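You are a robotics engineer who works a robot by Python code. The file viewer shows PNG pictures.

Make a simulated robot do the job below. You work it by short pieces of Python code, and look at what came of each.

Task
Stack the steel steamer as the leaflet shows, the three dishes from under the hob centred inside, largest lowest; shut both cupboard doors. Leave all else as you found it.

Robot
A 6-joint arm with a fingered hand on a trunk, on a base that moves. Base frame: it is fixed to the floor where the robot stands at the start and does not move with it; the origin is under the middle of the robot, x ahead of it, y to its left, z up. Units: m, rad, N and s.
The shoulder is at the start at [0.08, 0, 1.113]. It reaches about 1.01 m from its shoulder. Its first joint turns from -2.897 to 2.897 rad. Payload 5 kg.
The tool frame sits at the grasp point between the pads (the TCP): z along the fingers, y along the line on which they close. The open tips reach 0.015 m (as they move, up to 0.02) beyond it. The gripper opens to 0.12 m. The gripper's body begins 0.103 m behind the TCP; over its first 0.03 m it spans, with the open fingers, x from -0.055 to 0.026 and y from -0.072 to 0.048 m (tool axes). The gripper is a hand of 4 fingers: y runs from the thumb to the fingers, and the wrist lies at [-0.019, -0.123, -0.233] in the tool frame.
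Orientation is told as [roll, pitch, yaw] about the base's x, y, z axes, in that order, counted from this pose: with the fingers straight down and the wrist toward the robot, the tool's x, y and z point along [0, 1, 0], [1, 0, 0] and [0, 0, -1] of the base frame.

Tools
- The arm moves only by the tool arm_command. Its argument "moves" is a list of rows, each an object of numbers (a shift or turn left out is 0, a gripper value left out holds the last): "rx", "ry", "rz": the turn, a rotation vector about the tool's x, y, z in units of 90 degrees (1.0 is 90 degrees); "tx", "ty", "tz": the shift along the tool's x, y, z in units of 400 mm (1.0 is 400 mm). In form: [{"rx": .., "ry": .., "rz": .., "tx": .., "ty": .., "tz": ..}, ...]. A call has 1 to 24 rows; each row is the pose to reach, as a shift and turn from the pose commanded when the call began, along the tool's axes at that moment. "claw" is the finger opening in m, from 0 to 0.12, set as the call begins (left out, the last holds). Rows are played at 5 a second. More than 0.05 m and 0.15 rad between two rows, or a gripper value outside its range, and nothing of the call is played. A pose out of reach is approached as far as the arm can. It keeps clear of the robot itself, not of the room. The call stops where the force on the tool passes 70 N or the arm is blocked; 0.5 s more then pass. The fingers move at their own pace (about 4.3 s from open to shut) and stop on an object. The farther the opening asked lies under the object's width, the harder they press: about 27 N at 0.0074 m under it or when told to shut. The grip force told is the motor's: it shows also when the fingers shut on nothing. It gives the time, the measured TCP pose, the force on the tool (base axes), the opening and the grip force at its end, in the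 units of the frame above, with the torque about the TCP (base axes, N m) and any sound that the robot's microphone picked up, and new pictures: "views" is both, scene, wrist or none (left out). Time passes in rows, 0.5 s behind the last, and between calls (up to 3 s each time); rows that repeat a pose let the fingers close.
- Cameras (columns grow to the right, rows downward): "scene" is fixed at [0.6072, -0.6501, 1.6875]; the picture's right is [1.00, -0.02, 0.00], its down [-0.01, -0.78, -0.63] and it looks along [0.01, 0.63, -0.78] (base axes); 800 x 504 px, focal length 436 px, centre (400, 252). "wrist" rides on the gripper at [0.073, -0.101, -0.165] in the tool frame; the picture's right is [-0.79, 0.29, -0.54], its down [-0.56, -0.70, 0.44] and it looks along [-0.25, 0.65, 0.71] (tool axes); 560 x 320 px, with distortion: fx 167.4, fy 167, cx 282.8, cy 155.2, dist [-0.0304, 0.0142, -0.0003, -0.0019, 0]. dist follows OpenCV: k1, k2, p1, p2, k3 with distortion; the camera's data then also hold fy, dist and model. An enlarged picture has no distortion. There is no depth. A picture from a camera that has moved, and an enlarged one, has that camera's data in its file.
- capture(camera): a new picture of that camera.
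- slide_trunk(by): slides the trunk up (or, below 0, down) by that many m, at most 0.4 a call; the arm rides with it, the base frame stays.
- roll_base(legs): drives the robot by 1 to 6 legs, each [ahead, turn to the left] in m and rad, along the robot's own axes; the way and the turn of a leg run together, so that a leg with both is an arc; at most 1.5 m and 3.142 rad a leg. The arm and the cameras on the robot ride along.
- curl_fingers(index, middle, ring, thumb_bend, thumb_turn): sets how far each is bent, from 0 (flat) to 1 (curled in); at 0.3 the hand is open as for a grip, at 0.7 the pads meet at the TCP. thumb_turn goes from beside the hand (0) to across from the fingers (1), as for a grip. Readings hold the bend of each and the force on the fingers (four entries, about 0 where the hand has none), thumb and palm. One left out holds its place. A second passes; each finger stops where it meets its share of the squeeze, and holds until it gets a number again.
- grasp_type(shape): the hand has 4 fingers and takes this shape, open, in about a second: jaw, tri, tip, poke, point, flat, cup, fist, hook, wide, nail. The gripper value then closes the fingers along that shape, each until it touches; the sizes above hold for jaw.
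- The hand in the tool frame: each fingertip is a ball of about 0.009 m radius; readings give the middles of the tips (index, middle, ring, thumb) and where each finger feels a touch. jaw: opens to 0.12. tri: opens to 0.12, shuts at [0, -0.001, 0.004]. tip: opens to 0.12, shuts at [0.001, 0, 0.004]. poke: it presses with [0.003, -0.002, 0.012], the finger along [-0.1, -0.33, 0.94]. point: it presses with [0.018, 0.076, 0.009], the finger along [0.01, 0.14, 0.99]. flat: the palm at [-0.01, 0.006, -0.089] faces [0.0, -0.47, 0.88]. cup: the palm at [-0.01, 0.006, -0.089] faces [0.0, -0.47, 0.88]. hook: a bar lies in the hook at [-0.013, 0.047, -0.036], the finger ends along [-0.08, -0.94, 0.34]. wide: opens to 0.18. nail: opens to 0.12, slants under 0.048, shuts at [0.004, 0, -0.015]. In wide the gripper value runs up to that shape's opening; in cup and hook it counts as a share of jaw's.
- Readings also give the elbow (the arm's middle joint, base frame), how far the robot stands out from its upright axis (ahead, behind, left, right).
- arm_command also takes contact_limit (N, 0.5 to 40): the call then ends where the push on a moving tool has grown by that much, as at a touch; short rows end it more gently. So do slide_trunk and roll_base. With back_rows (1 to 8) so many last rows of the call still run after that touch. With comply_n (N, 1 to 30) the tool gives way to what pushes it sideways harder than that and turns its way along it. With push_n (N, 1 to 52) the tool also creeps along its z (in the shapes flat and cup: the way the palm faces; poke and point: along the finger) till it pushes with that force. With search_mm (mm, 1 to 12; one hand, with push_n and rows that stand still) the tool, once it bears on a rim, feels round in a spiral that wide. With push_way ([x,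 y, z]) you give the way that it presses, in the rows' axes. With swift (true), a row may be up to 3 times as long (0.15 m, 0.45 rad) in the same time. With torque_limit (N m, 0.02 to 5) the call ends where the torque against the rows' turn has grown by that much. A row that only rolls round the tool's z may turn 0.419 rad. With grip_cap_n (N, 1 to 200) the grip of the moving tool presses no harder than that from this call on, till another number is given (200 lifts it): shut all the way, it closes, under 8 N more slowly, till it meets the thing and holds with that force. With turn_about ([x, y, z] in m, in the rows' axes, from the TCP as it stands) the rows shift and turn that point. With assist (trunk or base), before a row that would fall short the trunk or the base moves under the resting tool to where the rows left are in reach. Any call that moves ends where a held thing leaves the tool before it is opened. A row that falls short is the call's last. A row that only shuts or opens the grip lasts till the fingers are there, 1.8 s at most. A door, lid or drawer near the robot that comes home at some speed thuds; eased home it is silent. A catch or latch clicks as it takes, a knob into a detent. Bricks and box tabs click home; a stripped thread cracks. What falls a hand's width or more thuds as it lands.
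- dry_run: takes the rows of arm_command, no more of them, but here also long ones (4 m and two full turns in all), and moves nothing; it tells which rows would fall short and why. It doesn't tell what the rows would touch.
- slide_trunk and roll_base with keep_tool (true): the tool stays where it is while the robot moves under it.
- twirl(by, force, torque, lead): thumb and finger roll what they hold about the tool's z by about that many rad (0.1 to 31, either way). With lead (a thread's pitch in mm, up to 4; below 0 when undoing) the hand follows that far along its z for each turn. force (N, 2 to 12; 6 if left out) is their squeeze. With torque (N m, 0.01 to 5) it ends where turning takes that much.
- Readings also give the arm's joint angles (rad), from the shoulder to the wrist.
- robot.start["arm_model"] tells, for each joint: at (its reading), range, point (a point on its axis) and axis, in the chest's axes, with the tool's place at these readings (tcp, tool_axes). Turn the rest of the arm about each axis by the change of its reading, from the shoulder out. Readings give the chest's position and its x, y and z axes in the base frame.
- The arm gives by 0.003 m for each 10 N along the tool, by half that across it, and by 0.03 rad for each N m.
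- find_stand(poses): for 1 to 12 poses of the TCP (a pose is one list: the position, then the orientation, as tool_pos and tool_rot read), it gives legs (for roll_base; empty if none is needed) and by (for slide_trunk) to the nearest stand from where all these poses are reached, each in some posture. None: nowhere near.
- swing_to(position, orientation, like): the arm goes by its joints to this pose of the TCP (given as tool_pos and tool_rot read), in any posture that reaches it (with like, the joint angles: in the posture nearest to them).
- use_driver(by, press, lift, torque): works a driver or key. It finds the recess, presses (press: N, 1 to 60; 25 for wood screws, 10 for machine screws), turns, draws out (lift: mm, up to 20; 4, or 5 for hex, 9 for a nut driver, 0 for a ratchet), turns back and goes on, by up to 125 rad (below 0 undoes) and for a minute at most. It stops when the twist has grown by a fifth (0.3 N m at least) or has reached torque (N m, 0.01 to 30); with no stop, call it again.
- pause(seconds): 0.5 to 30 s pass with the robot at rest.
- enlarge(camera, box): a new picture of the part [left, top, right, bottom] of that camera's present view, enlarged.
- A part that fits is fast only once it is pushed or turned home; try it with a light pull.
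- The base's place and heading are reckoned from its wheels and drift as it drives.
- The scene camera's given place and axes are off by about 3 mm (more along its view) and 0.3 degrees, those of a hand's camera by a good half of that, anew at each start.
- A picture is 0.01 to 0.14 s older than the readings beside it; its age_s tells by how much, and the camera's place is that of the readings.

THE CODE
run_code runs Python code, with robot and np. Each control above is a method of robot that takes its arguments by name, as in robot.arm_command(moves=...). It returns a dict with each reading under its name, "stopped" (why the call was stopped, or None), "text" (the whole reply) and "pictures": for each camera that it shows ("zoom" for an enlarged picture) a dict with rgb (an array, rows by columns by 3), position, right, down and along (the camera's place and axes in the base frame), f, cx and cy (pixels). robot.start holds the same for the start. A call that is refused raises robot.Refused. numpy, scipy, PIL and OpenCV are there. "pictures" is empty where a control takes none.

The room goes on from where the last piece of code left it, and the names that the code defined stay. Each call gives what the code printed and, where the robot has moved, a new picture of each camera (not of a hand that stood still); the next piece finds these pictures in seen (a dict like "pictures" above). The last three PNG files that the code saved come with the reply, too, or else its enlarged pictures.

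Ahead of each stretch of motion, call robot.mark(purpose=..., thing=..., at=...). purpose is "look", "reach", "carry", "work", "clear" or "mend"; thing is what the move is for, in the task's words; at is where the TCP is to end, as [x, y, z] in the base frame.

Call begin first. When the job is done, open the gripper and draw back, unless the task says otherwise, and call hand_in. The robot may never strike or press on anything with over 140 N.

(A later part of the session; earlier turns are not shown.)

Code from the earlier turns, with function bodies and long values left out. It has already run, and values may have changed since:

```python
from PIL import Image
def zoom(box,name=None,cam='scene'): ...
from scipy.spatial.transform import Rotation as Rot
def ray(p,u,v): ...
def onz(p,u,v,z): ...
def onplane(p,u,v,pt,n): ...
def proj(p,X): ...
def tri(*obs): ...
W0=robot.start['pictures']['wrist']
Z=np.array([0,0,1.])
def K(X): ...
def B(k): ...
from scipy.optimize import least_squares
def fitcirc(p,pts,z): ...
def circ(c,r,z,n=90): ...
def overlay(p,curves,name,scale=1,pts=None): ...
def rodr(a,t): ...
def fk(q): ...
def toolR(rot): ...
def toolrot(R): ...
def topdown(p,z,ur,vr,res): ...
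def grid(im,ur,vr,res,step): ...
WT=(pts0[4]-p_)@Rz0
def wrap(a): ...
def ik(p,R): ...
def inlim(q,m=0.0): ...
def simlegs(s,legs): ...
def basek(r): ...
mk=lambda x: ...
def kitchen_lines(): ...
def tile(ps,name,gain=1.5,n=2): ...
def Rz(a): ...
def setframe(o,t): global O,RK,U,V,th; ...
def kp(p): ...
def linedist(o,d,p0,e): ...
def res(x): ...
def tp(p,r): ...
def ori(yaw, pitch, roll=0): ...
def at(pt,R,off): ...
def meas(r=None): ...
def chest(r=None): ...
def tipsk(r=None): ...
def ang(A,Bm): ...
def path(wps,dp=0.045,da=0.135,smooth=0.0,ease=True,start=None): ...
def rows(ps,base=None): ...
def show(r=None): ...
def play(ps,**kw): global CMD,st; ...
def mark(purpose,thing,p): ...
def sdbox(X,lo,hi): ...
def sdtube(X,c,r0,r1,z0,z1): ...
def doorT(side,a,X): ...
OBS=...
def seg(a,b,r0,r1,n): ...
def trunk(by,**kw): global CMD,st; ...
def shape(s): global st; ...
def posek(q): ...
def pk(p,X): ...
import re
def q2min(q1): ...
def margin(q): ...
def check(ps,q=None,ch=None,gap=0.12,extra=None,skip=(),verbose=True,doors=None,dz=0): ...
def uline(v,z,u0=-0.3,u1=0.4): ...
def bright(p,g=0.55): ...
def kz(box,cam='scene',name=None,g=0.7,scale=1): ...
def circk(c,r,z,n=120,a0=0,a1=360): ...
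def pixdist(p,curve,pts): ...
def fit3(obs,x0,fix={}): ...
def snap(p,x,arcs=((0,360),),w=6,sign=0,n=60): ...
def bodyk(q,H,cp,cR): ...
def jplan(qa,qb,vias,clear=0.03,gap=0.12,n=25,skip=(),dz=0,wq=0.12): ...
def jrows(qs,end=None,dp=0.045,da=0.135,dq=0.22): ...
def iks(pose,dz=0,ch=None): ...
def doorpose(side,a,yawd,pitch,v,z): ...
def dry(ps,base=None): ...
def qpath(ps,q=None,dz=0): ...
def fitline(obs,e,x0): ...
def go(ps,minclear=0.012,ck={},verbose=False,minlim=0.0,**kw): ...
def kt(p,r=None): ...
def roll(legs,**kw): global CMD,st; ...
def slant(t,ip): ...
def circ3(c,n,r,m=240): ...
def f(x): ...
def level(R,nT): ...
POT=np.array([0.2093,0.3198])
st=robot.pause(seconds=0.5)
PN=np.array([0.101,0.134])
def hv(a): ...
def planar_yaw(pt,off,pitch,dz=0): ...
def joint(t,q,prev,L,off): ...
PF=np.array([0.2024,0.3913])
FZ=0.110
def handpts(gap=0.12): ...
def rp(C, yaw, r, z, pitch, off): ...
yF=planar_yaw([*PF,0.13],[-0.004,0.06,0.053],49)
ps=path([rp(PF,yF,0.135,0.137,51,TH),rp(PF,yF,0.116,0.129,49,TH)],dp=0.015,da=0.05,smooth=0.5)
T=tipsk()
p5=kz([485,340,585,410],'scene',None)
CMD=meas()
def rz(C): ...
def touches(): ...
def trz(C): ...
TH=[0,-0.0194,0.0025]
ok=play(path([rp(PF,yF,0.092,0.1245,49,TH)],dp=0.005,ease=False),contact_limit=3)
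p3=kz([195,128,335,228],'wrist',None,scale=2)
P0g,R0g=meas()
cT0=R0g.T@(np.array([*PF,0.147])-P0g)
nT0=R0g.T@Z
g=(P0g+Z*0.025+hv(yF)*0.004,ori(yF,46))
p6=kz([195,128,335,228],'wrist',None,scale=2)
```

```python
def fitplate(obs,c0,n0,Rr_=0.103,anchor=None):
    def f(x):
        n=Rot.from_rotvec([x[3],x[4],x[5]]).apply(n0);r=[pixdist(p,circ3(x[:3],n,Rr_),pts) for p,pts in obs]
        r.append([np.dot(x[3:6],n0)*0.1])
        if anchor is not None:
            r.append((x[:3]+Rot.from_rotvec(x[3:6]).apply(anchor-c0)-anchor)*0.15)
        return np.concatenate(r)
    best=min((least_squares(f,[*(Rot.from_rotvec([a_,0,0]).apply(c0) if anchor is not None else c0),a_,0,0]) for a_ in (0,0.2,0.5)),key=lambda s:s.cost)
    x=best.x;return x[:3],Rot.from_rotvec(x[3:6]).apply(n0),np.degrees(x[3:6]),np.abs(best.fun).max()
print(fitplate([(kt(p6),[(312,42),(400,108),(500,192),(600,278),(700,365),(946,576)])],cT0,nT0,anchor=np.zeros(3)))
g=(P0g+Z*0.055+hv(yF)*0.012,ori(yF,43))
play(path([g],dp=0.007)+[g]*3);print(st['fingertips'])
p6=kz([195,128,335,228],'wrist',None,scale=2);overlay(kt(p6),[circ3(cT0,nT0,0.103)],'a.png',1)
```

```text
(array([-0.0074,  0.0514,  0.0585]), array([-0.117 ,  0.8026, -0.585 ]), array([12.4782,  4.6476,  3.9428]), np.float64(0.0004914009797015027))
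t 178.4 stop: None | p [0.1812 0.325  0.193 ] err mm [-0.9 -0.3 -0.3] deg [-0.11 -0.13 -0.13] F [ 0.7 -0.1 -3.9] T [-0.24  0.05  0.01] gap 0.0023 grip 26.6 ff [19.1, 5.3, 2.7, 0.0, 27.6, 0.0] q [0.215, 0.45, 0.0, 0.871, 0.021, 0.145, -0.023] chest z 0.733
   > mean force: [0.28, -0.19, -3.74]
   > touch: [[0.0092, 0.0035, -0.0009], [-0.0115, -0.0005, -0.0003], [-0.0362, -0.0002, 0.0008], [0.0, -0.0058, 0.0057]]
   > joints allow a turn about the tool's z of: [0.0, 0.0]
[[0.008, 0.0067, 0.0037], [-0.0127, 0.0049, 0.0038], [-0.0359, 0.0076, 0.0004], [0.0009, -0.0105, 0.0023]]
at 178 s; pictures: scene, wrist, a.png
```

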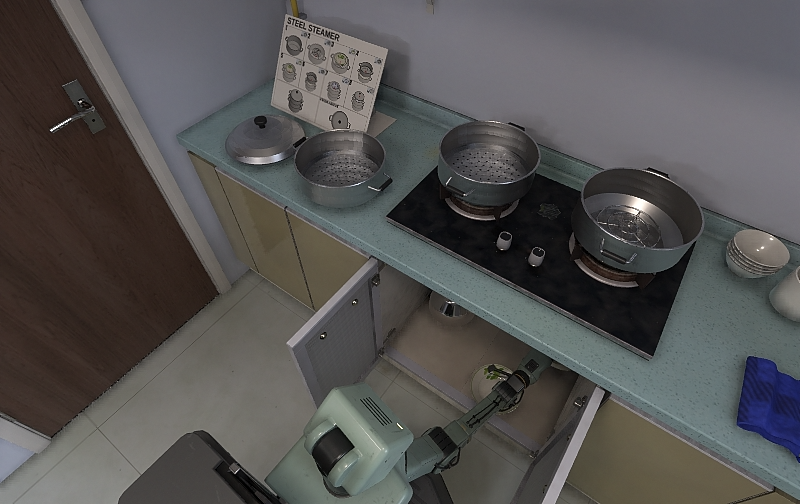

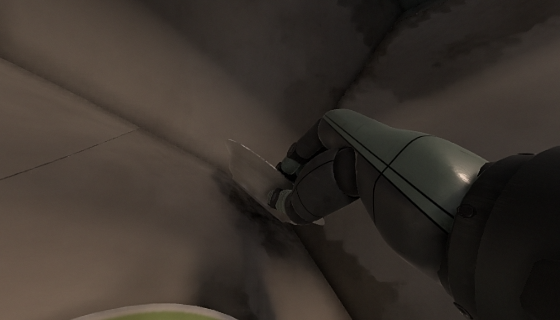

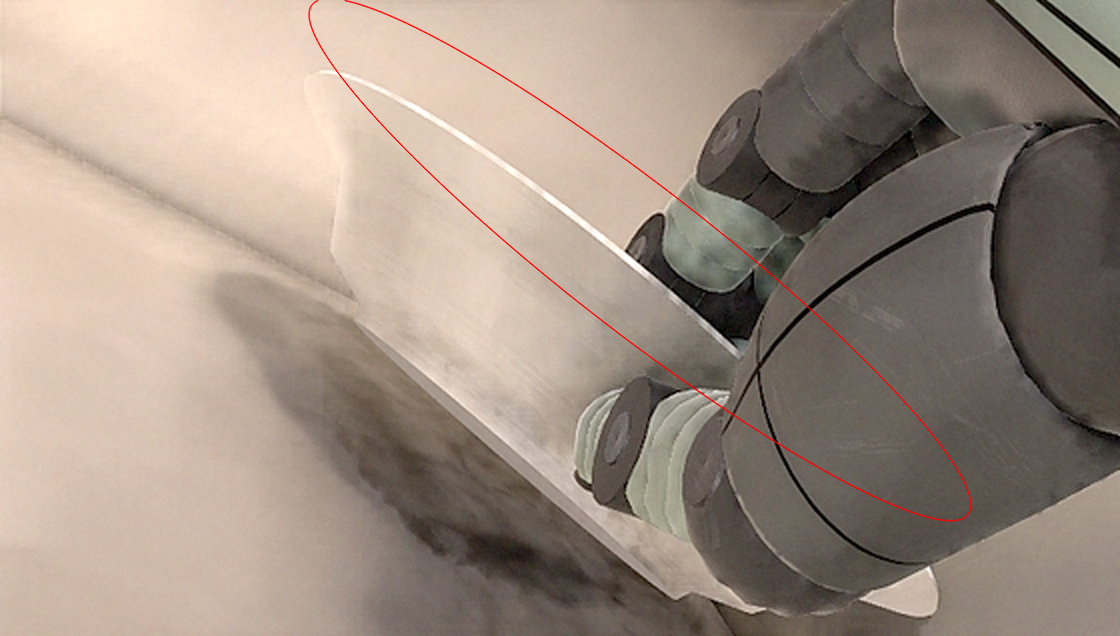

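```python
r_=fitplate([(kt(p6),[(305,85),(325,70),(400,98),(500,160),(600,233),(700,318),(935,580),(936,608),(900,612)])],cT0,nT0,anchor=np.zeros(3));print(r_)
g=(P0g+Z*0.085+hv(yF)*0.005,ori(yF,41))
play(path([g],dp=0.01)+[g]*3);print(st['fingertips'])
p7=kz([195,128,335,228],'wrist',None,scale=2);overlay(kt(p7),[circ3(r_[0],r_[1],0.103)],'a.png',1)
```

```text
(array([-0.0109,  0.0405,  0.0692]), array([-0.1733,  0.8916, -0.4183]), array([23.2418,  7.3286,  6.1999]), np.float64(0.001231130055874798))
t 180.3 stop: None | p [0.1797 0.3173 0.223 ] err mm [-0.6 -1.2 -0.3] deg [-0.08 -0.29 -0.03] F [ 0.3 -0.8 -3.8] T [-0.25  0.04 -0.01] gap 0.0021 grip 27.3 ff [19.7, 5.5, 3.0, 0.0, 28.6, 0.0] q [0.215, 0.394, 0.0, 1.028, 0.033, 0.08, -0.038] chest z 0.733
   > mean force: [-0.03, 0.13, -3.42]
   > touch: [[0.0093, 0.0031, -0.0017], [-0.0131, -0.0001, 0.0003], [-0.0361, -0.0002, 0.0009], [0.0009, -0.0052, 0.0068]]
   > joints allow a turn about the tool's z of: [0.0, 0.0]
[[0.0088, 0.0072, 0.0036], [-0.0129, 0.0062, 0.004], [-0.0352, 0.0068, 0.0001], [0.0009, -0.0105, 0.0023]]
at 180 s; pictures: scene, wrist, a.png
```

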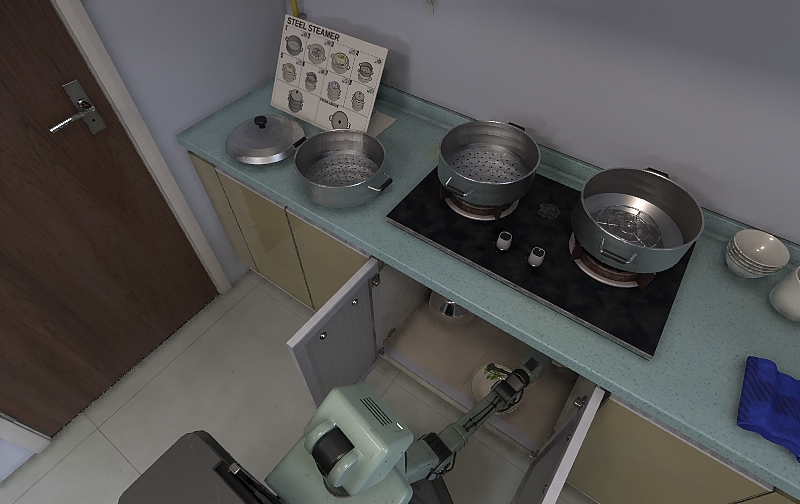

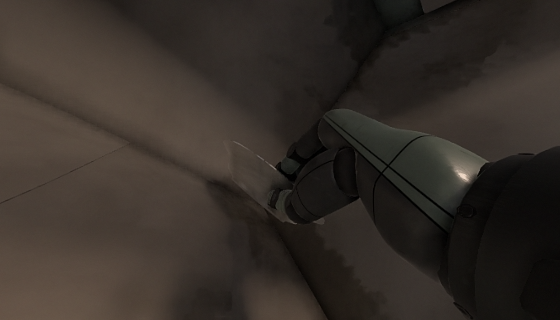

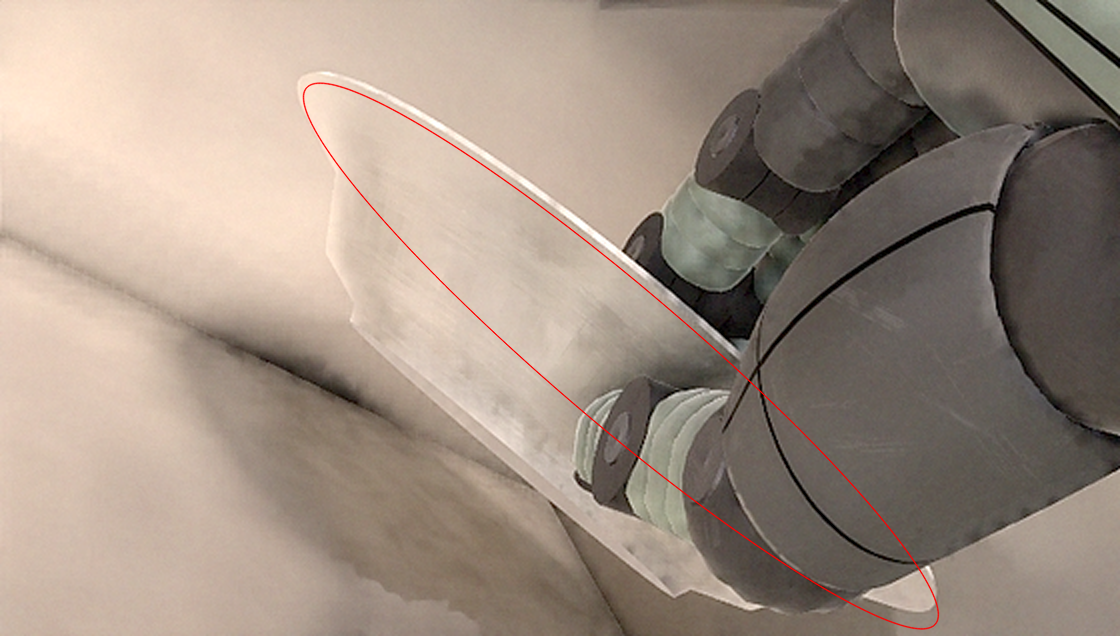

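```python
MOUNT=tp(W0,robot.start)
def kt(p,r=None):
    q=dict(p)
    for k in('position','right','down','along'): q[k]=MOUNT[k]
    return q
pts7=[(299,90),(323,71),(400,97),(500,160),(600,234),(700,320),(934,580),(935,606),(900,611)]
r_=fitplate([(kt(p7),pts7)],cT0,nT0,anchor=np.zeros(3));print(r_);cT,nT=r_[:2]
def platepts(c,n,Rr_=0.103,h=0.035,rb=0.06):
    return np.c_[np.vstack([circ3(c,n,Rr_,25),circ3(c-n*h,n,rb,13)]),np.full(38,0.002)]
PL=platepts(cT,nT)
cp,cR=chest();sh=cp+cR@[0.08,0,0];print(sh)
def wr(w,yaw,pitch): return at(w,ori(yaw,pitch),WT)
def wpl(r,z,yaw,pitch): return wr(np.array([sh[0],sh[1],z])+hv(yaw)*r,yaw,pitch)
cor=wr([0.16,-0.21,0.43],166,42)
ps=path([wpl(0.42,0.36,yF,42),wpl(0.33,0.42,yF,45),wr([0.11,-0.16,0.43],105,45),wr([0.14,-0.195,0.43],140,43),cor],dp=0.03,da=0.085,smooth=1.0)
o=check(ps,gap=0.0,extra=PL,skip=('plateF',));print(dry(ps));q=o[-1][0]
for dz in (0.2,0.3,0.35,0.4,0.45,0.5,0.55): check([(cor[0]+Z*dz,cor[1])],q=q,dz=dz,gap=0,extra=PL,skip=('plateF',))
DZ=0.56
yP=planar_yaw([*POT,0.95],cT,45);print(yP)
over=at([*POT,1.06],ori(yP,45),cT)
ps2=path([wr([0.14,-0.17,1.05],150,42),wr([0.12,-0.12,1.12],115,43),wr([0.105,-0.06,1.15],88,44),over],dp=0.03,da=0.085,smooth=1.0,start=(cor[0]+Z*DZ,cor[1]))
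o=check(ps2,q=q,dz=DZ,gap=0,extra=PL)
```

```text
(array([-0.0105,  0.04  ,  0.0697]), array([-0.1699,  0.8952, -0.412 ]), array([23.6657,  7.1872,  6.063 ]), np.float64(0.0011686137835990743))
[ 0.0067 -0.442   0.733 ]
0 [0.177 0.305 0.233] [ 0.22  0.35  1.13 -0.15  0.02  0.15] lim 0.63 step 0.19 cabR 0.017 floor 0.052
1 [0.17  0.282 0.25 ] [ 0.22  0.27  1.3   0.03 -0.07 -0.03] lim 0.55 step 0.18 cabR 0.023 floor 0.069
2 [0.164 0.258 0.267] [ 0.22  0.2   1.45  0.01 -0.16 -0.01] lim 0.48 step 0.15 cabR 0.030 self 0.072
3 [0.158 0.234 0.283] [ 0.22  0.14  1.58  0.   -0.24 -0.  ] lim 0.42 step 0.13 cabR 0.036 self 0.073
4 [0.151 0.209 0.299] [ 0.22  0.08  1.71  0.   -0.31 -0.  ] lim 0.36 step 0.12 cabR 0.043 self 0.076
5 [0.144 0.184 0.313] [ 0.22  0.02  1.82  0.   -0.38 -0.  ] lim 0.30 step 0.12 cabR 0.049 self 0.077
6 [0.137 0.158 0.326] [ 0.22 -0.03  1.93  0.01 -0.45 -0.01] lim 0.25 step 0.11 cabR 0.057 self 0.075
7 [0.125 0.133 0.338] [ 0.22 -0.08  2.03  0.09 -0.52 -0.08] lim 0.20 step 0.10 cabR 0.071 self 0.074
8 [0.106 0.117 0.344] [ 0.24 -0.12  2.09  0.27 -0.56 -0.25] lim 0.16 step 0.18 self 0.074 cabR 0.096
9 [0.089 0.107 0.346] [ 0.26 -0.13  2.12  0.45 -0.6  -0.41] lim 0.15 step 0.18 self 0.074 cabR 0.119
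10 [0.072 0.099 0.348] [ 0.28 -0.15  2.13  0.6  -0.65 -0.55] lim 0.13 step 0.15 self 0.075 plateN 0.129
11 [0.054 0.091 0.349] [ 0.3  -0.15  2.14  0.73 -0.71 -0.66] lim 0.13 step 0.13 self 0.075 kettle 0.121
12 [0.038 0.082 0.351] [ 0.32 -0.16  2.15  0.84 -0.78 -0.75] lim 0.12 step 0.11 self 0.075 kettle 0.108
13 [0.022 0.069 0.353] [ 0.34 -0.17  2.16  0.94 -0.86 -0.84] lim 0.11 step 0.10 self 0.075 kettle 0.101
14 [0.008 0.054 0.354] [ 0.37 -0.18  2.17  1.04 -0.94 -0.91] lim 0.10 step 0.10 self 0.076 kettle 0.100
15 [-0.005  0.037  0.355] [ 0.39 -0.19  2.18  1.12 -1.03 -0.97] lim 0.09 step 0.09 self 0.076 kettle 0.102
16 [-0.018  0.02   0.356] [ 0.42 -0.2   2.19  1.19 -1.12 -1.02] lim 0.08 step 0.09 self 0.076 kettle 0.109
17 [-0.031  0.003  0.358] [ 0.44 -0.2   2.19  1.25 -1.2  -1.06] lim 0.08 step 0.09 self 0.076 doorR 0.117
18 [-0.043 -0.015  0.359] [ 0.45 -0.2   2.2   1.31 -1.29 -1.09] lim 0.08 step 0.08 self 0.077 doorR 0.114
19 [-0.055 -0.033  0.36 ] [ 0.46 -0.21  2.2   1.36 -1.37 -1.11] lim 0.07 step 0.08 self 0.077 doorR 0.111
20 [-0.065 -0.052  0.361] [ 0.48 -0.21  2.2   1.4  -1.46 -1.13] lim 0.07 step 0.09 self 0.077 doorL 0.096
21 [-0.072 -0.073  0.362] [ 0.5  -0.21  2.2   1.45 -1.55 -1.14] lim 0.07 step 0.09 self 0.077 doorL 0.086
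22 [-0.077 -0.095  0.363] [ 0.52 -0.21  2.2   1.5  -1.65 -1.15] lim 0.07 step 0.09 self 0.077 doorL 0.077
23 [-0.082 -0.118  0.364] [ 0.54 -0.21  2.2   1.54 -1.74 -1.16] lim 0.07 step 0.09 doorL 0.070 self 0.077
24 [-0.087 -0.14   0.364] [ 0.55 -0.21  2.2   1.58 -1.82 -1.16] lim 0.07 step 0.09 doorL 0.064 self 0.077
25 [-0.091 -0.158  0.365] [ 0.55 -0.21  2.2   1.61 -1.89 -1.16] lim 0.07 step 0.06 doorL 0.058 self 0.077
26 [-0.093 -0.167  0.365] [ 0.55 -0.21  2.2   1.63 -1.92 -1.16] lim 0.07 step 0.03 doorL 0.056 self 0.077
every row is in reach
0 [-0.093 -0.167  0.565] [ 0.55 -0.21  2.2   1.63 -1.92 -1.16] lim 0.07 step 0.00 doorL 0.056 doorR 0.091
0 [-0.093 -0.167  0.665] [ 0.55 -0.21  2.2   1.63 -1.92 -1.16] lim 0.07 step 0.00 doorL 0.056 doorR 0.092
0 [-0.093 -0.167  0.715] [ 0.55 -0.21  2.2   1.63 -1.92 -1.16] lim 0.07 step 0.00 doorL 0.056 top 0.076
0 [-0.093 -0.167  0.765] [ 0.55 -0.21  2.2   1.63 -1.92 -1.16] lim 0.07 step 0.00 top 0.035 doorL 0.056
0 [-0.093 -0.167  0.815] [ 0.55 -0.21  2.2   1.63 -1.92 -1.16] lim 0.07 step 0.00 top 0.020 doorL 0.075
0 [-0.093 -0.167  0.865] [ 0.55 -0.21  2.2   1.63 -1.92 -1.16] lim 0.07 step 0.00 top 0.024 rail 0.105
0 [-0.093 -0.167  0.915] [ 0.55 -0.21  2.2   1.63 -1.92 -1.16] lim 0.07 step 0.00 top 0.062 rail 0.139
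74.82924569931743
0 [-0.092 -0.153  0.933] [ 0.54 -0.2   2.21  1.62 -1.87 -1.13] lim 0.08 step 0.05 top 0.073 rail 0.144
1 [-0.092 -0.128  0.947] [ 0.51 -0.17  2.23  1.59 -1.79 -1.09] lim 0.11 step 0.08 top 0.073 rail 0.144
2 [-0.091 -0.103  0.961] [ 0.48 -0.14  2.25  1.55 -1.7  -1.04] lim 0.14 step 0.08 top 0.079 knobs 0.129
3 [-0.089 -0.078  0.975] [ 0.45 -0.11  2.27  1.5  -1.62 -0.99] lim 0.17 step 0.08 top 0.092 knobs 0.118
4 [-0.084 -0.052  0.987] [ 0.43 -0.08  2.28  1.45 -1.55 -0.94] lim 0.20 step 0.07 T2 0.094 top 0.105
5 [-0.074 -0.029  0.997] [ 0.42 -0.06  2.29  1.39 -1.48 -0.89] lim 0.22 step 0.07 T2 0.067 knobs 0.107
6 [-0.063 -0.007  1.007] [ 0.41 -0.03  2.3   1.32 -1.42 -0.84] lim 0.25 step 0.06 T2 0.045 knobs 0.097
7 [-0.052  0.014  1.015] [ 0.4  -0.01  2.3   1.25 -1.36 -0.79] lim 0.26 step 0.07 T2 0.025 knobs 0.097
8 [-0.04   0.036  1.024] [ 0.38  0.02  2.31  1.17 -1.31 -0.74] lim 0.26 step 0.08 T2 0.007 knobs 0.104
9 [-0.029  0.057  1.033] [ 0.36  0.05  2.31  1.08 -1.26 -0.68] lim 0.26 step 0.09 T2 0.010 pot 0.099
10 [-0.017  0.078  1.041] [ 0.34  0.08  2.3   0.98 -1.21 -0.61] lim 0.26 step 0.10 T2 0.018 pot 0.074
11 [-0.004  0.098  1.049] [ 0.32  0.11  2.3   0.88 -1.17 -0.55] lim 0.27 step 0.10 T2 0.027 pot 0.048
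12 [0.011 0.116 1.055] [ 0.3   0.13  2.29  0.78 -1.13 -0.48] lim 0.28 step 0.10 pot 0.030 T2 0.034
13 [0.028 0.132 1.059] [ 0.29  0.16  2.27  0.68 -1.1  -0.42] lim 0.29 step 0.10 pot 0.022 T2 0.044
14 [0.045 0.148 1.064] [ 0.27  0.19  2.26  0.57 -1.08 -0.36] lim 0.31 step 0.10 pot 0.014 T2 0.057
15 [0.062 0.164 1.068] [ 0.25  0.22  2.23  0.46 -1.05 -0.29] lim 0.33 step 0.11 pot 0.009 T2 0.073
16 [0.081 0.18  1.072] [ 0.24  0.25  2.2   0.36 -1.04 -0.22] lim 0.36 step 0.11 pot 0.015 T2 0.091
17 [0.102 0.197 1.076] [ 0.23  0.29  2.16  0.25 -1.02 -0.16] lim 0.40 step 0.10 pot 0.025 T2 0.112
18 [0.126 0.213 1.078] [ 0.23  0.33  2.11  0.17 -1.   -0.11] lim 0.46 step 0.08 pot 0.039 T2 0.134
19 [0.15  0.229 1.079] [ 0.24  0.37  2.05  0.1  -0.98 -0.07] lim 0.51 step 0.07 pot 0.055 T2 0.159
20 [0.169 0.241 1.08 ] [ 0.24  0.4   2.    0.04 -0.97 -0.03] lim 0.56 step 0.06 pot 0.054 wall 0.165
21 [0.179 0.248 1.081] [ 0.24  0.42  1.98  0.01 -0.96 -0.01] lim 0.59 step 0.03 pot 0.047 wall 0.160
at 180 s; pictures: scene, wrist
```

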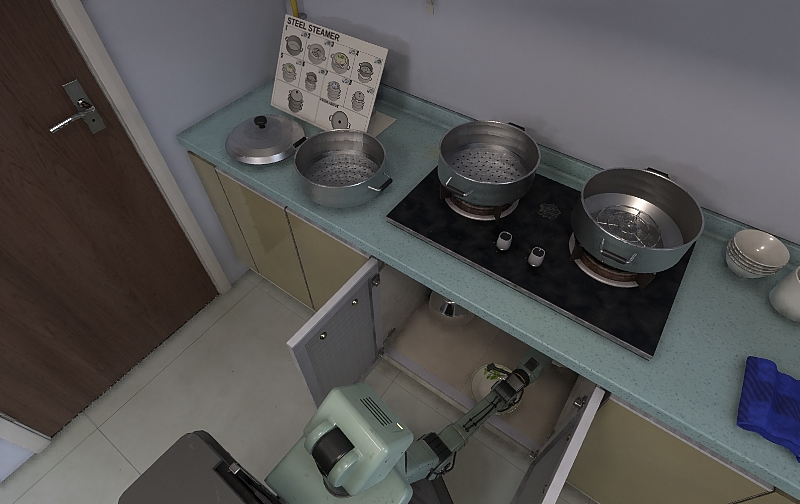

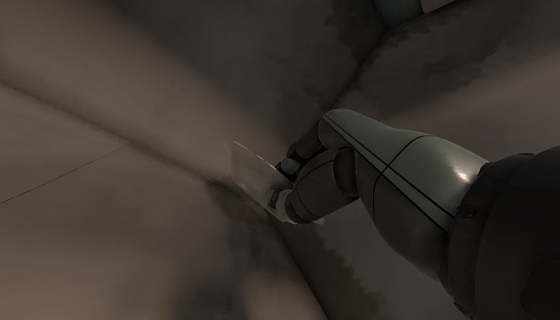

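```python
cor=wr([0.145,-0.205,0.44],169,42)
ps=path([wpl(0.42,0.36,yF,42),wpl(0.33,0.42,yF,45),wr([0.105,-0.16,0.435],105,45),wr([0.13,-0.19,0.44],140,43),cor],dp=0.033,da=0.102,smooth=1.0)
OBS.pop('plateF')
go(ps,ck=dict(gap=0.0,extra=PL),minclear=0.015);print(st['fingertips'])
P,R=meas()
p7=kz([195,128,335,228],'wrist',None,scale=2);overlay(kt(p7),[circ3(cT,nT,0.103)],'a.png',1)
p8=kz([340,310,520,440],'scene',None);overlay(p8,[circ3(P+R@cT,R@nT,0.103)],'b.png',1,tipsk())
```

```text
rows 24 clear 0.017 lim 0.07 step 0.23 every row is in reach
t 185.5 stop: None | p [-0.1069 -0.1763  0.3738] err mm [ 2.5 -0.8 -1.6] deg [ 0.45 -0.95 -0.02] F [-0.   0.5 -4.2] T [-0.09 -0.29 -0.05] gap 0.0024 grip 27.0 ff [19.8, 5.8, 2.5, 0.1, 29.0, 0.1] q [0.497, -0.218, 0.0, 2.244, 1.625, -1.916, -1.134] chest z 0.733
   > touch: [[0.0084, 0.0023, 0.0003], [-0.0133, 0.0005, -0.0002], [-0.036, 0.0016, 0.0019], [0.0001, -0.0058, 0.006]]
   > joints allow a turn about the tool's z of: [0.175, -0.175]
[[0.0081, 0.0067, 0.0039], [-0.0141, 0.0061, 0.0042], [-0.036, 0.0075, 0.0007], [-0.0006, -0.0114, 0.0025]]
at 185 s; pictures: scene, wrist, a.png, b.png
```

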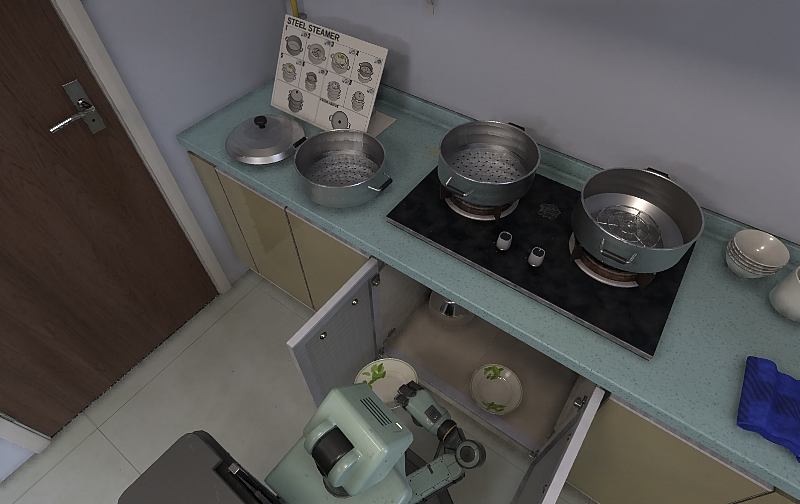

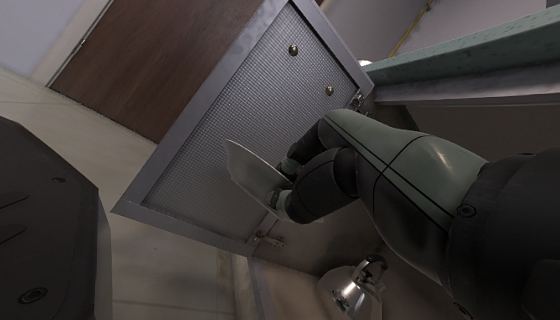

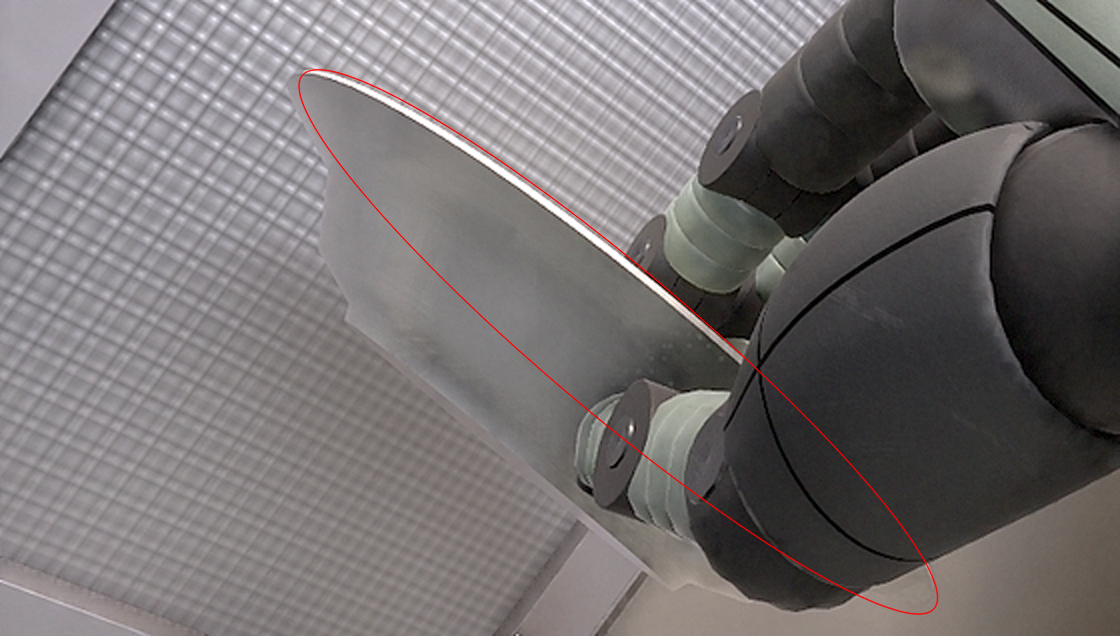

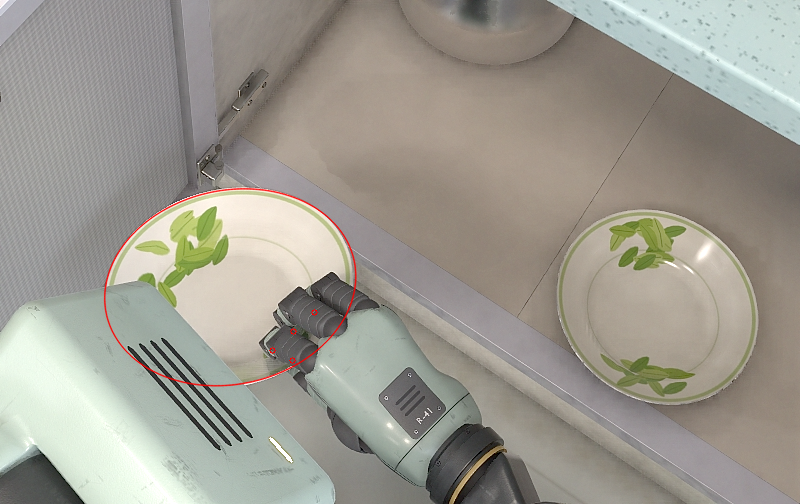

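```python
CMD=meas();print([round(check([(CMD[0]+Z*dz,CMD[1])],dz=dz,gap=0,extra=PL,verbose=False)[0][1],3) for dz in np.arange(0,0.6,0.03)])
trunk(0.29);trunk(0.29);CMD=meas()
OBS['T2']=lambda X:np.minimum(sdtube(X,(-0.177,0.32),0.127,0.134,0.81,0.968),sdbox(X,[-0.217,0.143,0.935],[-0.137,0.19,0.955]))
def rolllevel(R,nT,yaw):
    n=R@nT;l=np.cross(Z,hv(yaw));a_=np.arctan2(n@l,n[2]);return Rot.from_rotvec(hv(yaw)*a_).as_matrix()@R
Rov=rolllevel(ori(yP,45),nT,yP);print(Rov@nT,hv(yP),Rov@cT)
over=at([*POT,1.055],Rov,cT)
ps2=path([wr([0.135,-0.18,1.11],152,42),wr([0.12,-0.14,1.165],118,42),wr([0.105,-0.07,1.18],88,43),over],dp=0.033,da=0.1,smooth=1.0)
go(ps2,ck=dict(gap=0.0,extra=PL),minclear=0.02);print(st['fingertips'])
P,R=meas()
p7=kz([195,128,335,228],'wrist',None,scale=2);overlay(kt(p7),[circ3(cT,nT,0.103)],'a.png',1)
p8=kz([560,120,760,290],'scene',None);overlay(p8,[circ3(P+R@cT,R@nT,0.103)],'b.png',1,tipsk())
```

```text
[np.float64(0.042), np.float64(0.042), np.float64(0.042), np.float64(0.042), np.float64(0.042), np.float64(0.042), np.float64(0.042), np.float64(0.042), np.float64(0.042), np.float64(0.042), np.float64(0.042), np.float64(0.042), np.float64(0.042), np.float64(0.042), np.float64(0.033), np.float64(0.033), np.float64(0.033), np.float64(0.045), np.float64(0.067), np.float64(0.093)]
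t 189.7 stop: None | p [-0.1084 -0.1772  0.6622] err mm [-1.5 -1.  -1.6] deg [-0.35  0.88 -0.08] F [ 0.1 -0.6 -3.1] T [-0.08 -0.24  0.  ] gap 0.002 grip 27.6 ff [19.5, 5.5, 2.7, 0.1, 28.5, 0.0] q [0.497, -0.218, 0.0, 2.234, 1.637, -1.915, -1.129] chest z 1.023
   > touch: [[0.008, 0.0023, -0.0006], [-0.0128, -0.0002, -0.0005], [-0.0361, 0.0012, 0.0011], [-0.0002, -0.0068, 0.0061]]
t 193.8 stop: None | p [-0.1086 -0.1754  0.9529] err mm [-1.7  0.8 -1.2] deg [-0.35  0.88 -0.08] F [ 0.3 -0.3 -3.2] T [-0.09 -0.25  0.02] gap 0.002 grip 27.7 ff [19.5, 5.6, 2.7, 0.0, 28.6, 0.0] q [0.496, -0.216, 0.0, 2.232, 1.635, -1.911, -1.131] chest z 1.3133
   > touch: [[0.0068, 0.0026, -0.0002], [-0.0129, 0.0001, -0.0001], [-0.0363, 0.0016, 0.0008], [0.0002, -0.0059, 0.0064]]
[0.0894 0.3297 0.9398] [0.2617 0.9652 0.    ] [ 0.0339  0.0712 -0.0188]
rows 20 clear 0.046 lim 0.08 step 0.13 every row is in reach
t 198.3 stop: None | p [0.1761 0.2493 1.0733] err mm [ 0.7  0.7 -0.5] deg [-0.52  0.64  0.12] F [ 0.1 -0.6 -3.1] T [-0.21  0.09  0.02] gap 0.0019 grip 26.6 ff [19.8, 6.3, 3.4, 0.0, 30.3, 0.0] q [0.206, 0.382, 0.0, 1.95, -0.056, -0.909, -0.133] chest z 1.3133
   > touch: [[0.008, 0.0011, 0.0003], [-0.0123, 0.0007, 0.0017], [-0.0365, 0.002, 0.0012], [0.0002, -0.0056, 0.0056]]
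   > joints allow a turn about the tool's z of: [2.269, -2.094]
[[0.007, 0.0048, 0.004], [-0.0141, 0.0061, 0.0042], [-0.0367, 0.0077, 0.0003], [-0.0006, -0.0114, 0.0025]]
at 198 s; pictures: scene, wrist, a.png, b.png
```

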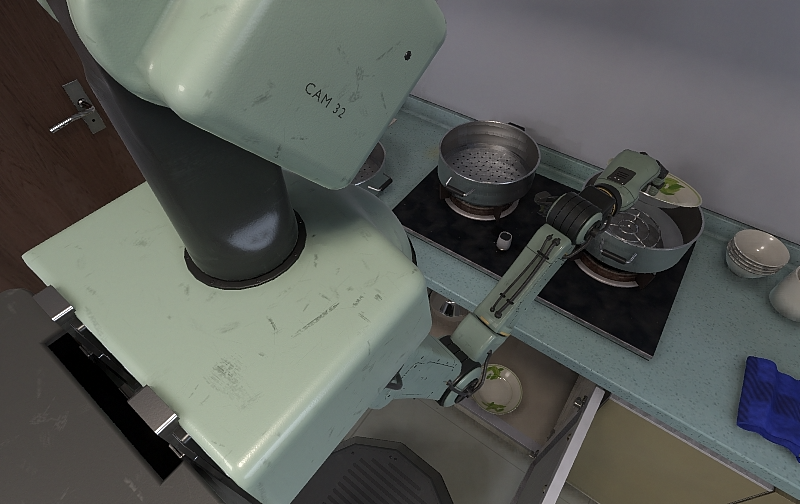

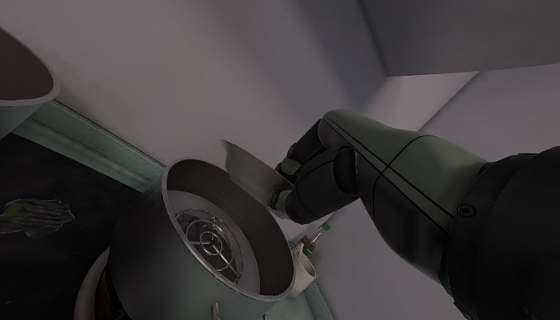

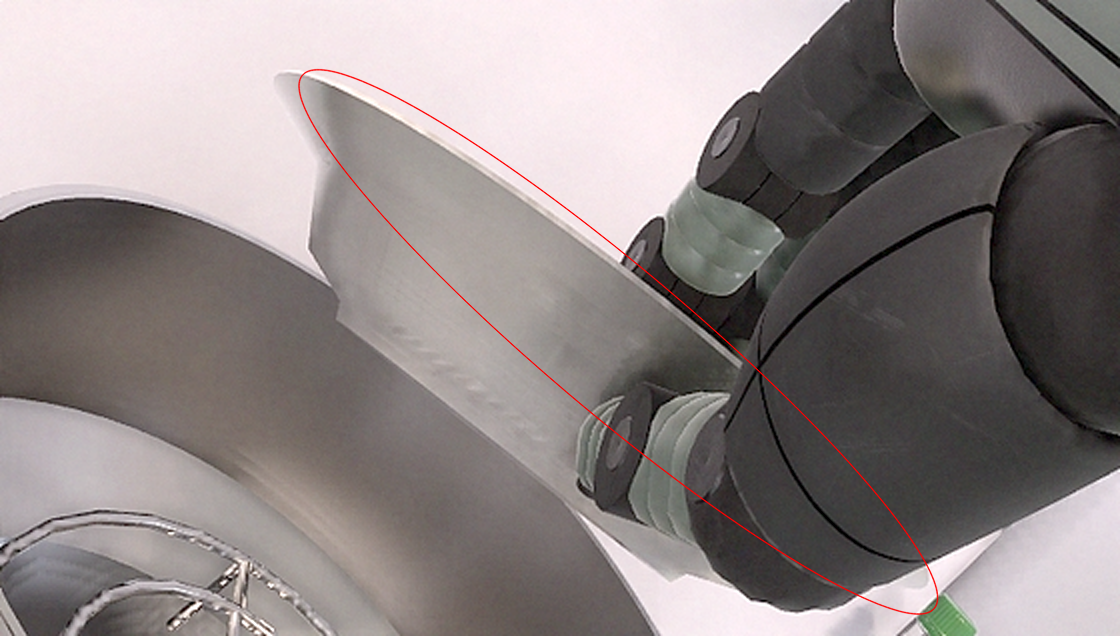

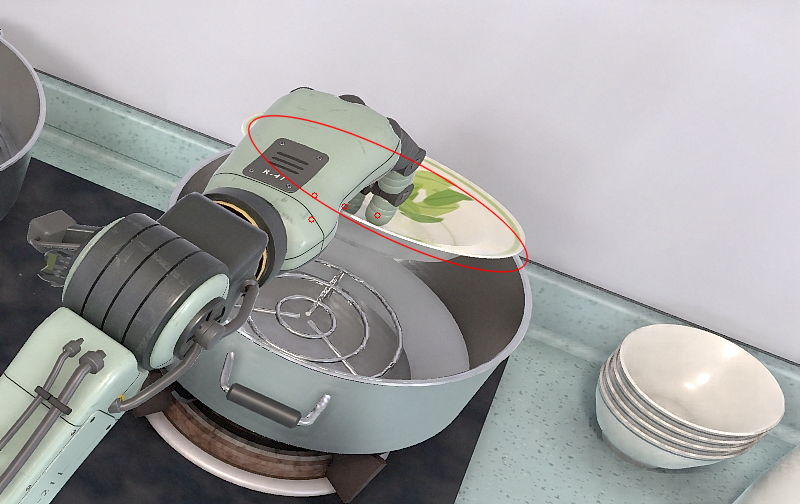

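```python
import inspect
pa=kz([380,0,700,200],'scene','a.png')
pw=kz([0,0,560,320],'wrist','b.png')
print(pa['rgb'].shape,pw['rgb'].shape)
```

```text
(504, 800, 3) (318, 560, 3)
at 198 s; pictures: a.png, b.png
```

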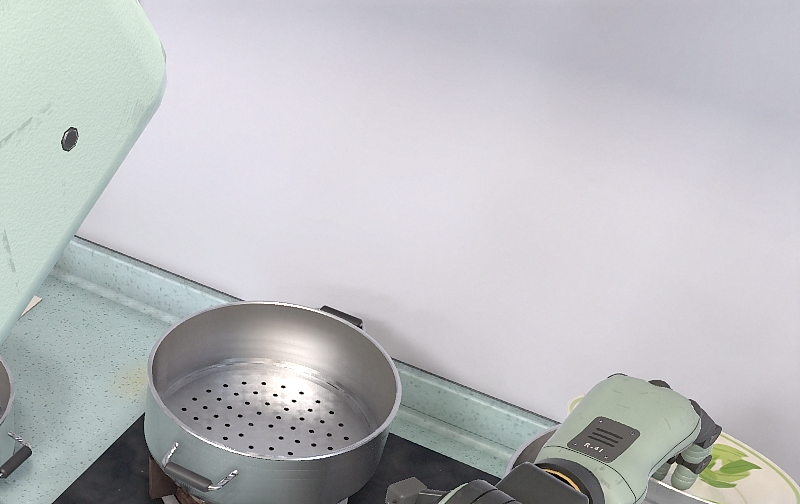

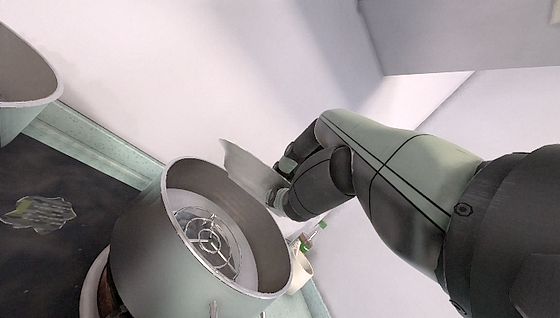

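```python
pa=kz([560,120,760,246],'scene','a.png')
pw=kz([190,110,330,230],'wrist','b.png',scale=2)
P,R=meas();print(P,st['joint angles'])
full=kp(robot.capture(camera='scene')['pictures']['scene']);Image.fromarray(full['rgb']).save('c.png')
```

```text
[0.1761 0.2493 1.0733] [0.206, 0.382, 0.0, 1.95, -0.056, -0.909, -0.133]
at 198 s; pictures: a.png, b.png, c.png
```

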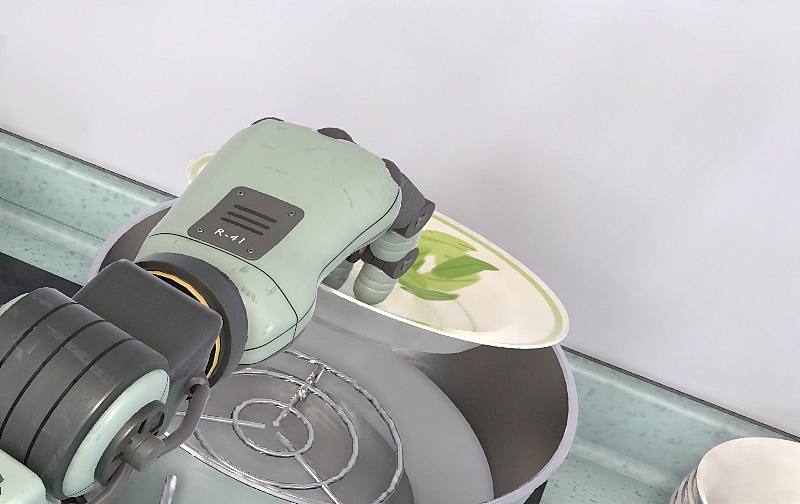

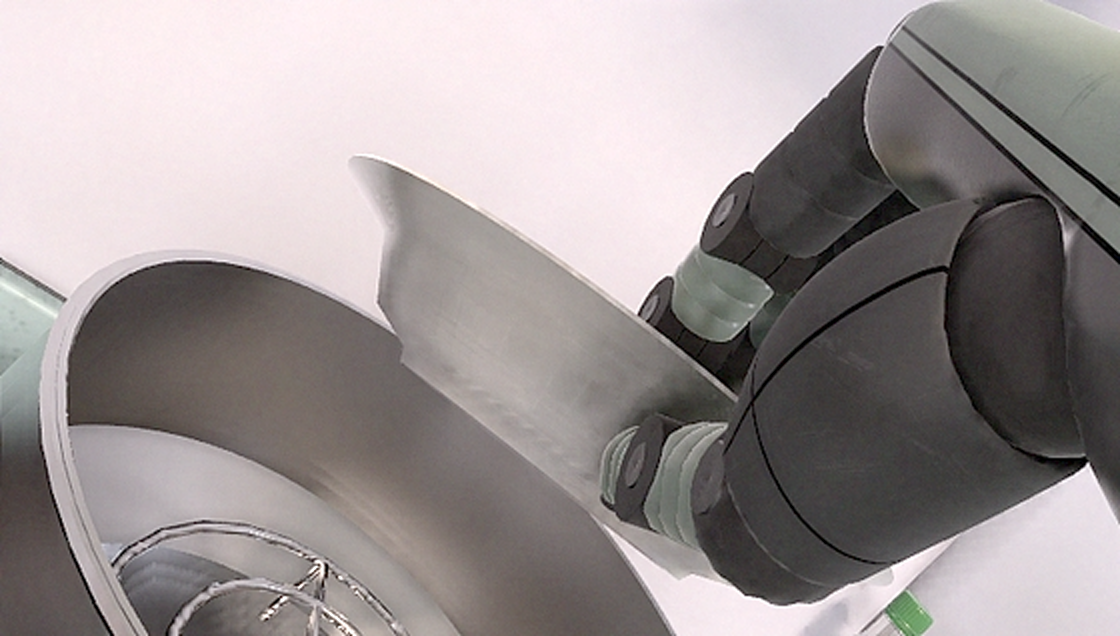

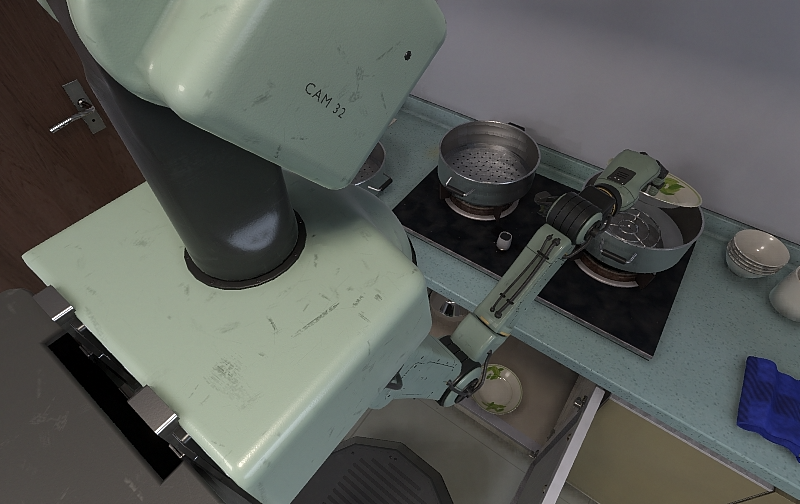

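```python
spts=[(188,172),(195,158),(215,152),(436,212),(470,229),(520,261),(555,293),(569,325),(555,344),(520,348),(470,342),(420,326),(370,307),(322,285)]
wpts=[(350,162),(360,155),(400,168),(450,194),(500,223),(600,291),(700,368),(735,397)]
P,R=meas()
def totool(p,P,R,dv=0):
    q=dict(p);q['position']=(np.array(p['position'])-[0,dv,0]-P)@R
    for k in('right','down','along'): q[k]=np.array(p[k])@R
    return q
pat=totool(pa,P,R,0.002);pwt=kt(pw)
c1,n1,dd,res=fitplate([(pat,spts),(pwt,wpts)],cT,nT)
print(c1,n1,dd,res,'world',P+R@c1,R@n1, np.degrees(np.arccos((R@n1)[2])))
for o in ([(pat,spts)],[(pwt,wpts)]):
    c2,n2,dd,res=fitplate(o,c1,n1);print(c2,n2,dd,res,'world',P+R@c2,R@n2)
def prof(c,n): return [circ3(c,n,0.103),circ3(c-n*0.008,n,0.081),circ3(c-n*0.035,n,0.06),circ3(c-n*0.035,n,0.068)]
overlay(pat,prof(c1,n1),'a.png');overlay(pwt,prof(c1,n1),'b.png')
print(st['text'])
```

```text
[-0.0052  0.0439  0.0713] [-0.1271  0.8864 -0.4451] [-1.9033 -1.3317 -2.1088] 0.0018884039867381123 world [0.2053 0.3256 1.0541] [0.048  0.3217 0.9456] 18.983112663504706
[-0.003   0.0455  0.0774] [-0.1343  0.8838 -0.4481] [-0.2191  0.1627  0.3866] 0.0008140629987211812 world [0.2052 0.3312 1.0506] [0.0538 0.3161 0.9472]
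[ 0.0689 -0.1831 -0.0975] [0.7619 0.3071 0.5703] [ 60.8728 -25.2736 -67.7177] 4.7156687349506665e-08 world [0.0689 0.0718 1.0041] [-0.5337  0.782  -0.3219]
clock: 198.3
tool_pos: [1.1248, 0.0067, 1.0733]
tool_rot: [-0.24, -0.759, 0.812]
contact_force: [-0.3, -0.5, -3.1]
torque: [-0.11, 0.2, 0.02]
finger_gap: 0.0019
gripper_force: 26.6
shape: jaw
bend: [0.71, 0.71, 0.7, 0.68, 1.0]
finger forces: [19.8, 6.3, 3.4, 0.0, 30.3, 0.0]
fingertips: [[0.007, 0.0048, 0.004], [-0.0141, 0.0061, 0.0042], [-0.0367, 0.0077, 0.0003], [-0.0006, -0.0114, 0.0025]]
touch: [[0.008, 0.0011, 0.0003], [-0.0123, 0.0007, 0.0017], [-0.0365, 0.002, 0.0012], [0.0002, -0.0056, 0.0056]]
joint angles: [0.206, 0.382, 0.0, 1.95, -0.056, -0.909, -0.133]
elbow: [0.7136, -0.318, 0.9482]
joints allow a turn about the tool's z of: [2.269, -2.094]
trunk travel left (down, up): [-0.592, 0.248]
robot x, y, heading: [0.5135, -0.4928, 0.869]
stands out: [0.8, 0.296, 0.338, 0.338]
chest position: [0.5146, -0.4949, 1.3133]
chest axes: [[0.6421, 0.7666, -0.0004], [-0.7666, 0.6421, 0.0002], [0.0004, 0.0002, 1.0]]
at 198 s; pictures: a.png, b.png
```

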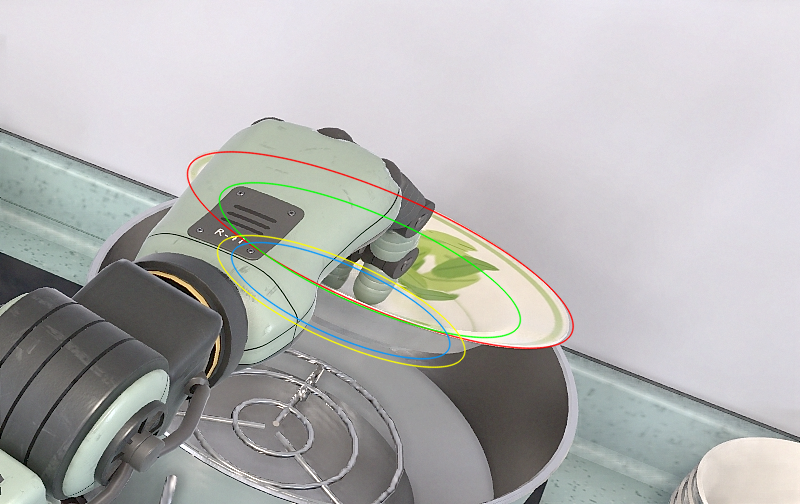

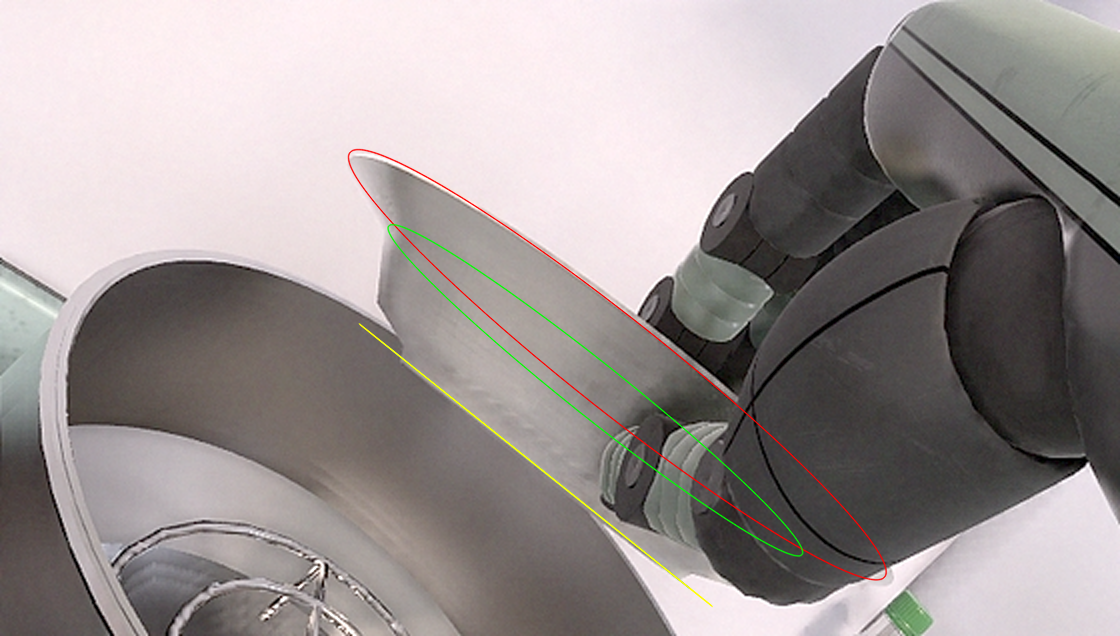

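```python
wpts2=wpts+[(892,576),(884,585)]
for Rr_ in (0.100,0.102,0.103,0.105):
    c2,n2,dd,res=fitplate([(pat,spts),(pwt,wpts2)],c1,n1,Rr_);print(Rr_,c2,n2,res,'world',P+R@c2,R@n2)
c1,n1,dd,res=fitplate([(pat,spts),(pwt,wpts2)],c1,n1,0.1025)
def profpt(p,c,n,u,v):
    o,d=ray(p,u,v);d=d/np.linalg.norm(d)
    dp=d-n*(d@n);op=(o-c)-n*((o-c)@n);t=-(op@dp)/(dp@dp);X=o+d*t-c
    return np.linalg.norm(X-n*(X@n)),X@n
for uv in [(350,162),(372,205),(388,232),(378,300),(400,340),(402,363),(680,577),(690,572)]:
    print(uv,np.round(profpt(pwt,c1,n1,*uv),4))
for t in touches(): 
    X=np.array(t)-c1;print('touch',np.round([np.linalg.norm(X-n1*(X@n1)),X@n1],4))
for t in st['fingertips']: 
    X=np.array(t)-c1;print('tip',np.round([np.linalg.norm(X-n1*(X@n1)),X@n1],4))
```

```text
0.1 [-0.006   0.0423  0.0656] [-0.1246  0.8799 -0.4585] 0.0032260376124896638 world [0.2043 0.3205 1.0572] [0.0412 0.309  0.9502]
0.102 [-0.0059  0.043   0.0684] [-0.1247  0.8841 -0.4504] 0.0015183176661642882 world [0.2051 0.3228 1.0557] [0.044  0.3172 0.9473]
0.103 [-0.0057  0.0433  0.0699] [-0.1248  0.886  -0.4465] 0.002135189676486145 world [0.2054 0.324  1.0548] [0.0453 0.3211 0.946 ]
0.105 [-0.0054  0.0441  0.0729] [-0.1267  0.8897 -0.4386] 0.004094117089655124 world [0.206  0.3266 1.0532] [0.0497 0.3283 0.9432]
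(350, 162) [ 0.1014 -0.0025]
(372, 205) [ 0.0889 -0.0072]
(388, 232) [ 0.0803 -0.0099]
(378, 300) [ 0.0692 -0.0266]
(400, 340) [ 0.0567 -0.0316]
(402, 363) [ 0.0517 -0.0364]
(680, 577) [ 0.0545 -0.0346]
(690, 572) [ 0.056  -0.0318]
touch [ 0.0815 -0.008 ]
touch [ 0.0797 -0.0065]
touch [ 0.0852 -0.0021]
touch [ 0.0789 -0.0154]
tip [ 0.0764 -0.0063]
tip [ 0.0752 -0.0026]
tip [0.0834 0.0034]
tip [ 0.0842 -0.019 ]
at 198 s; pictures: none, as the robot has not moved
```

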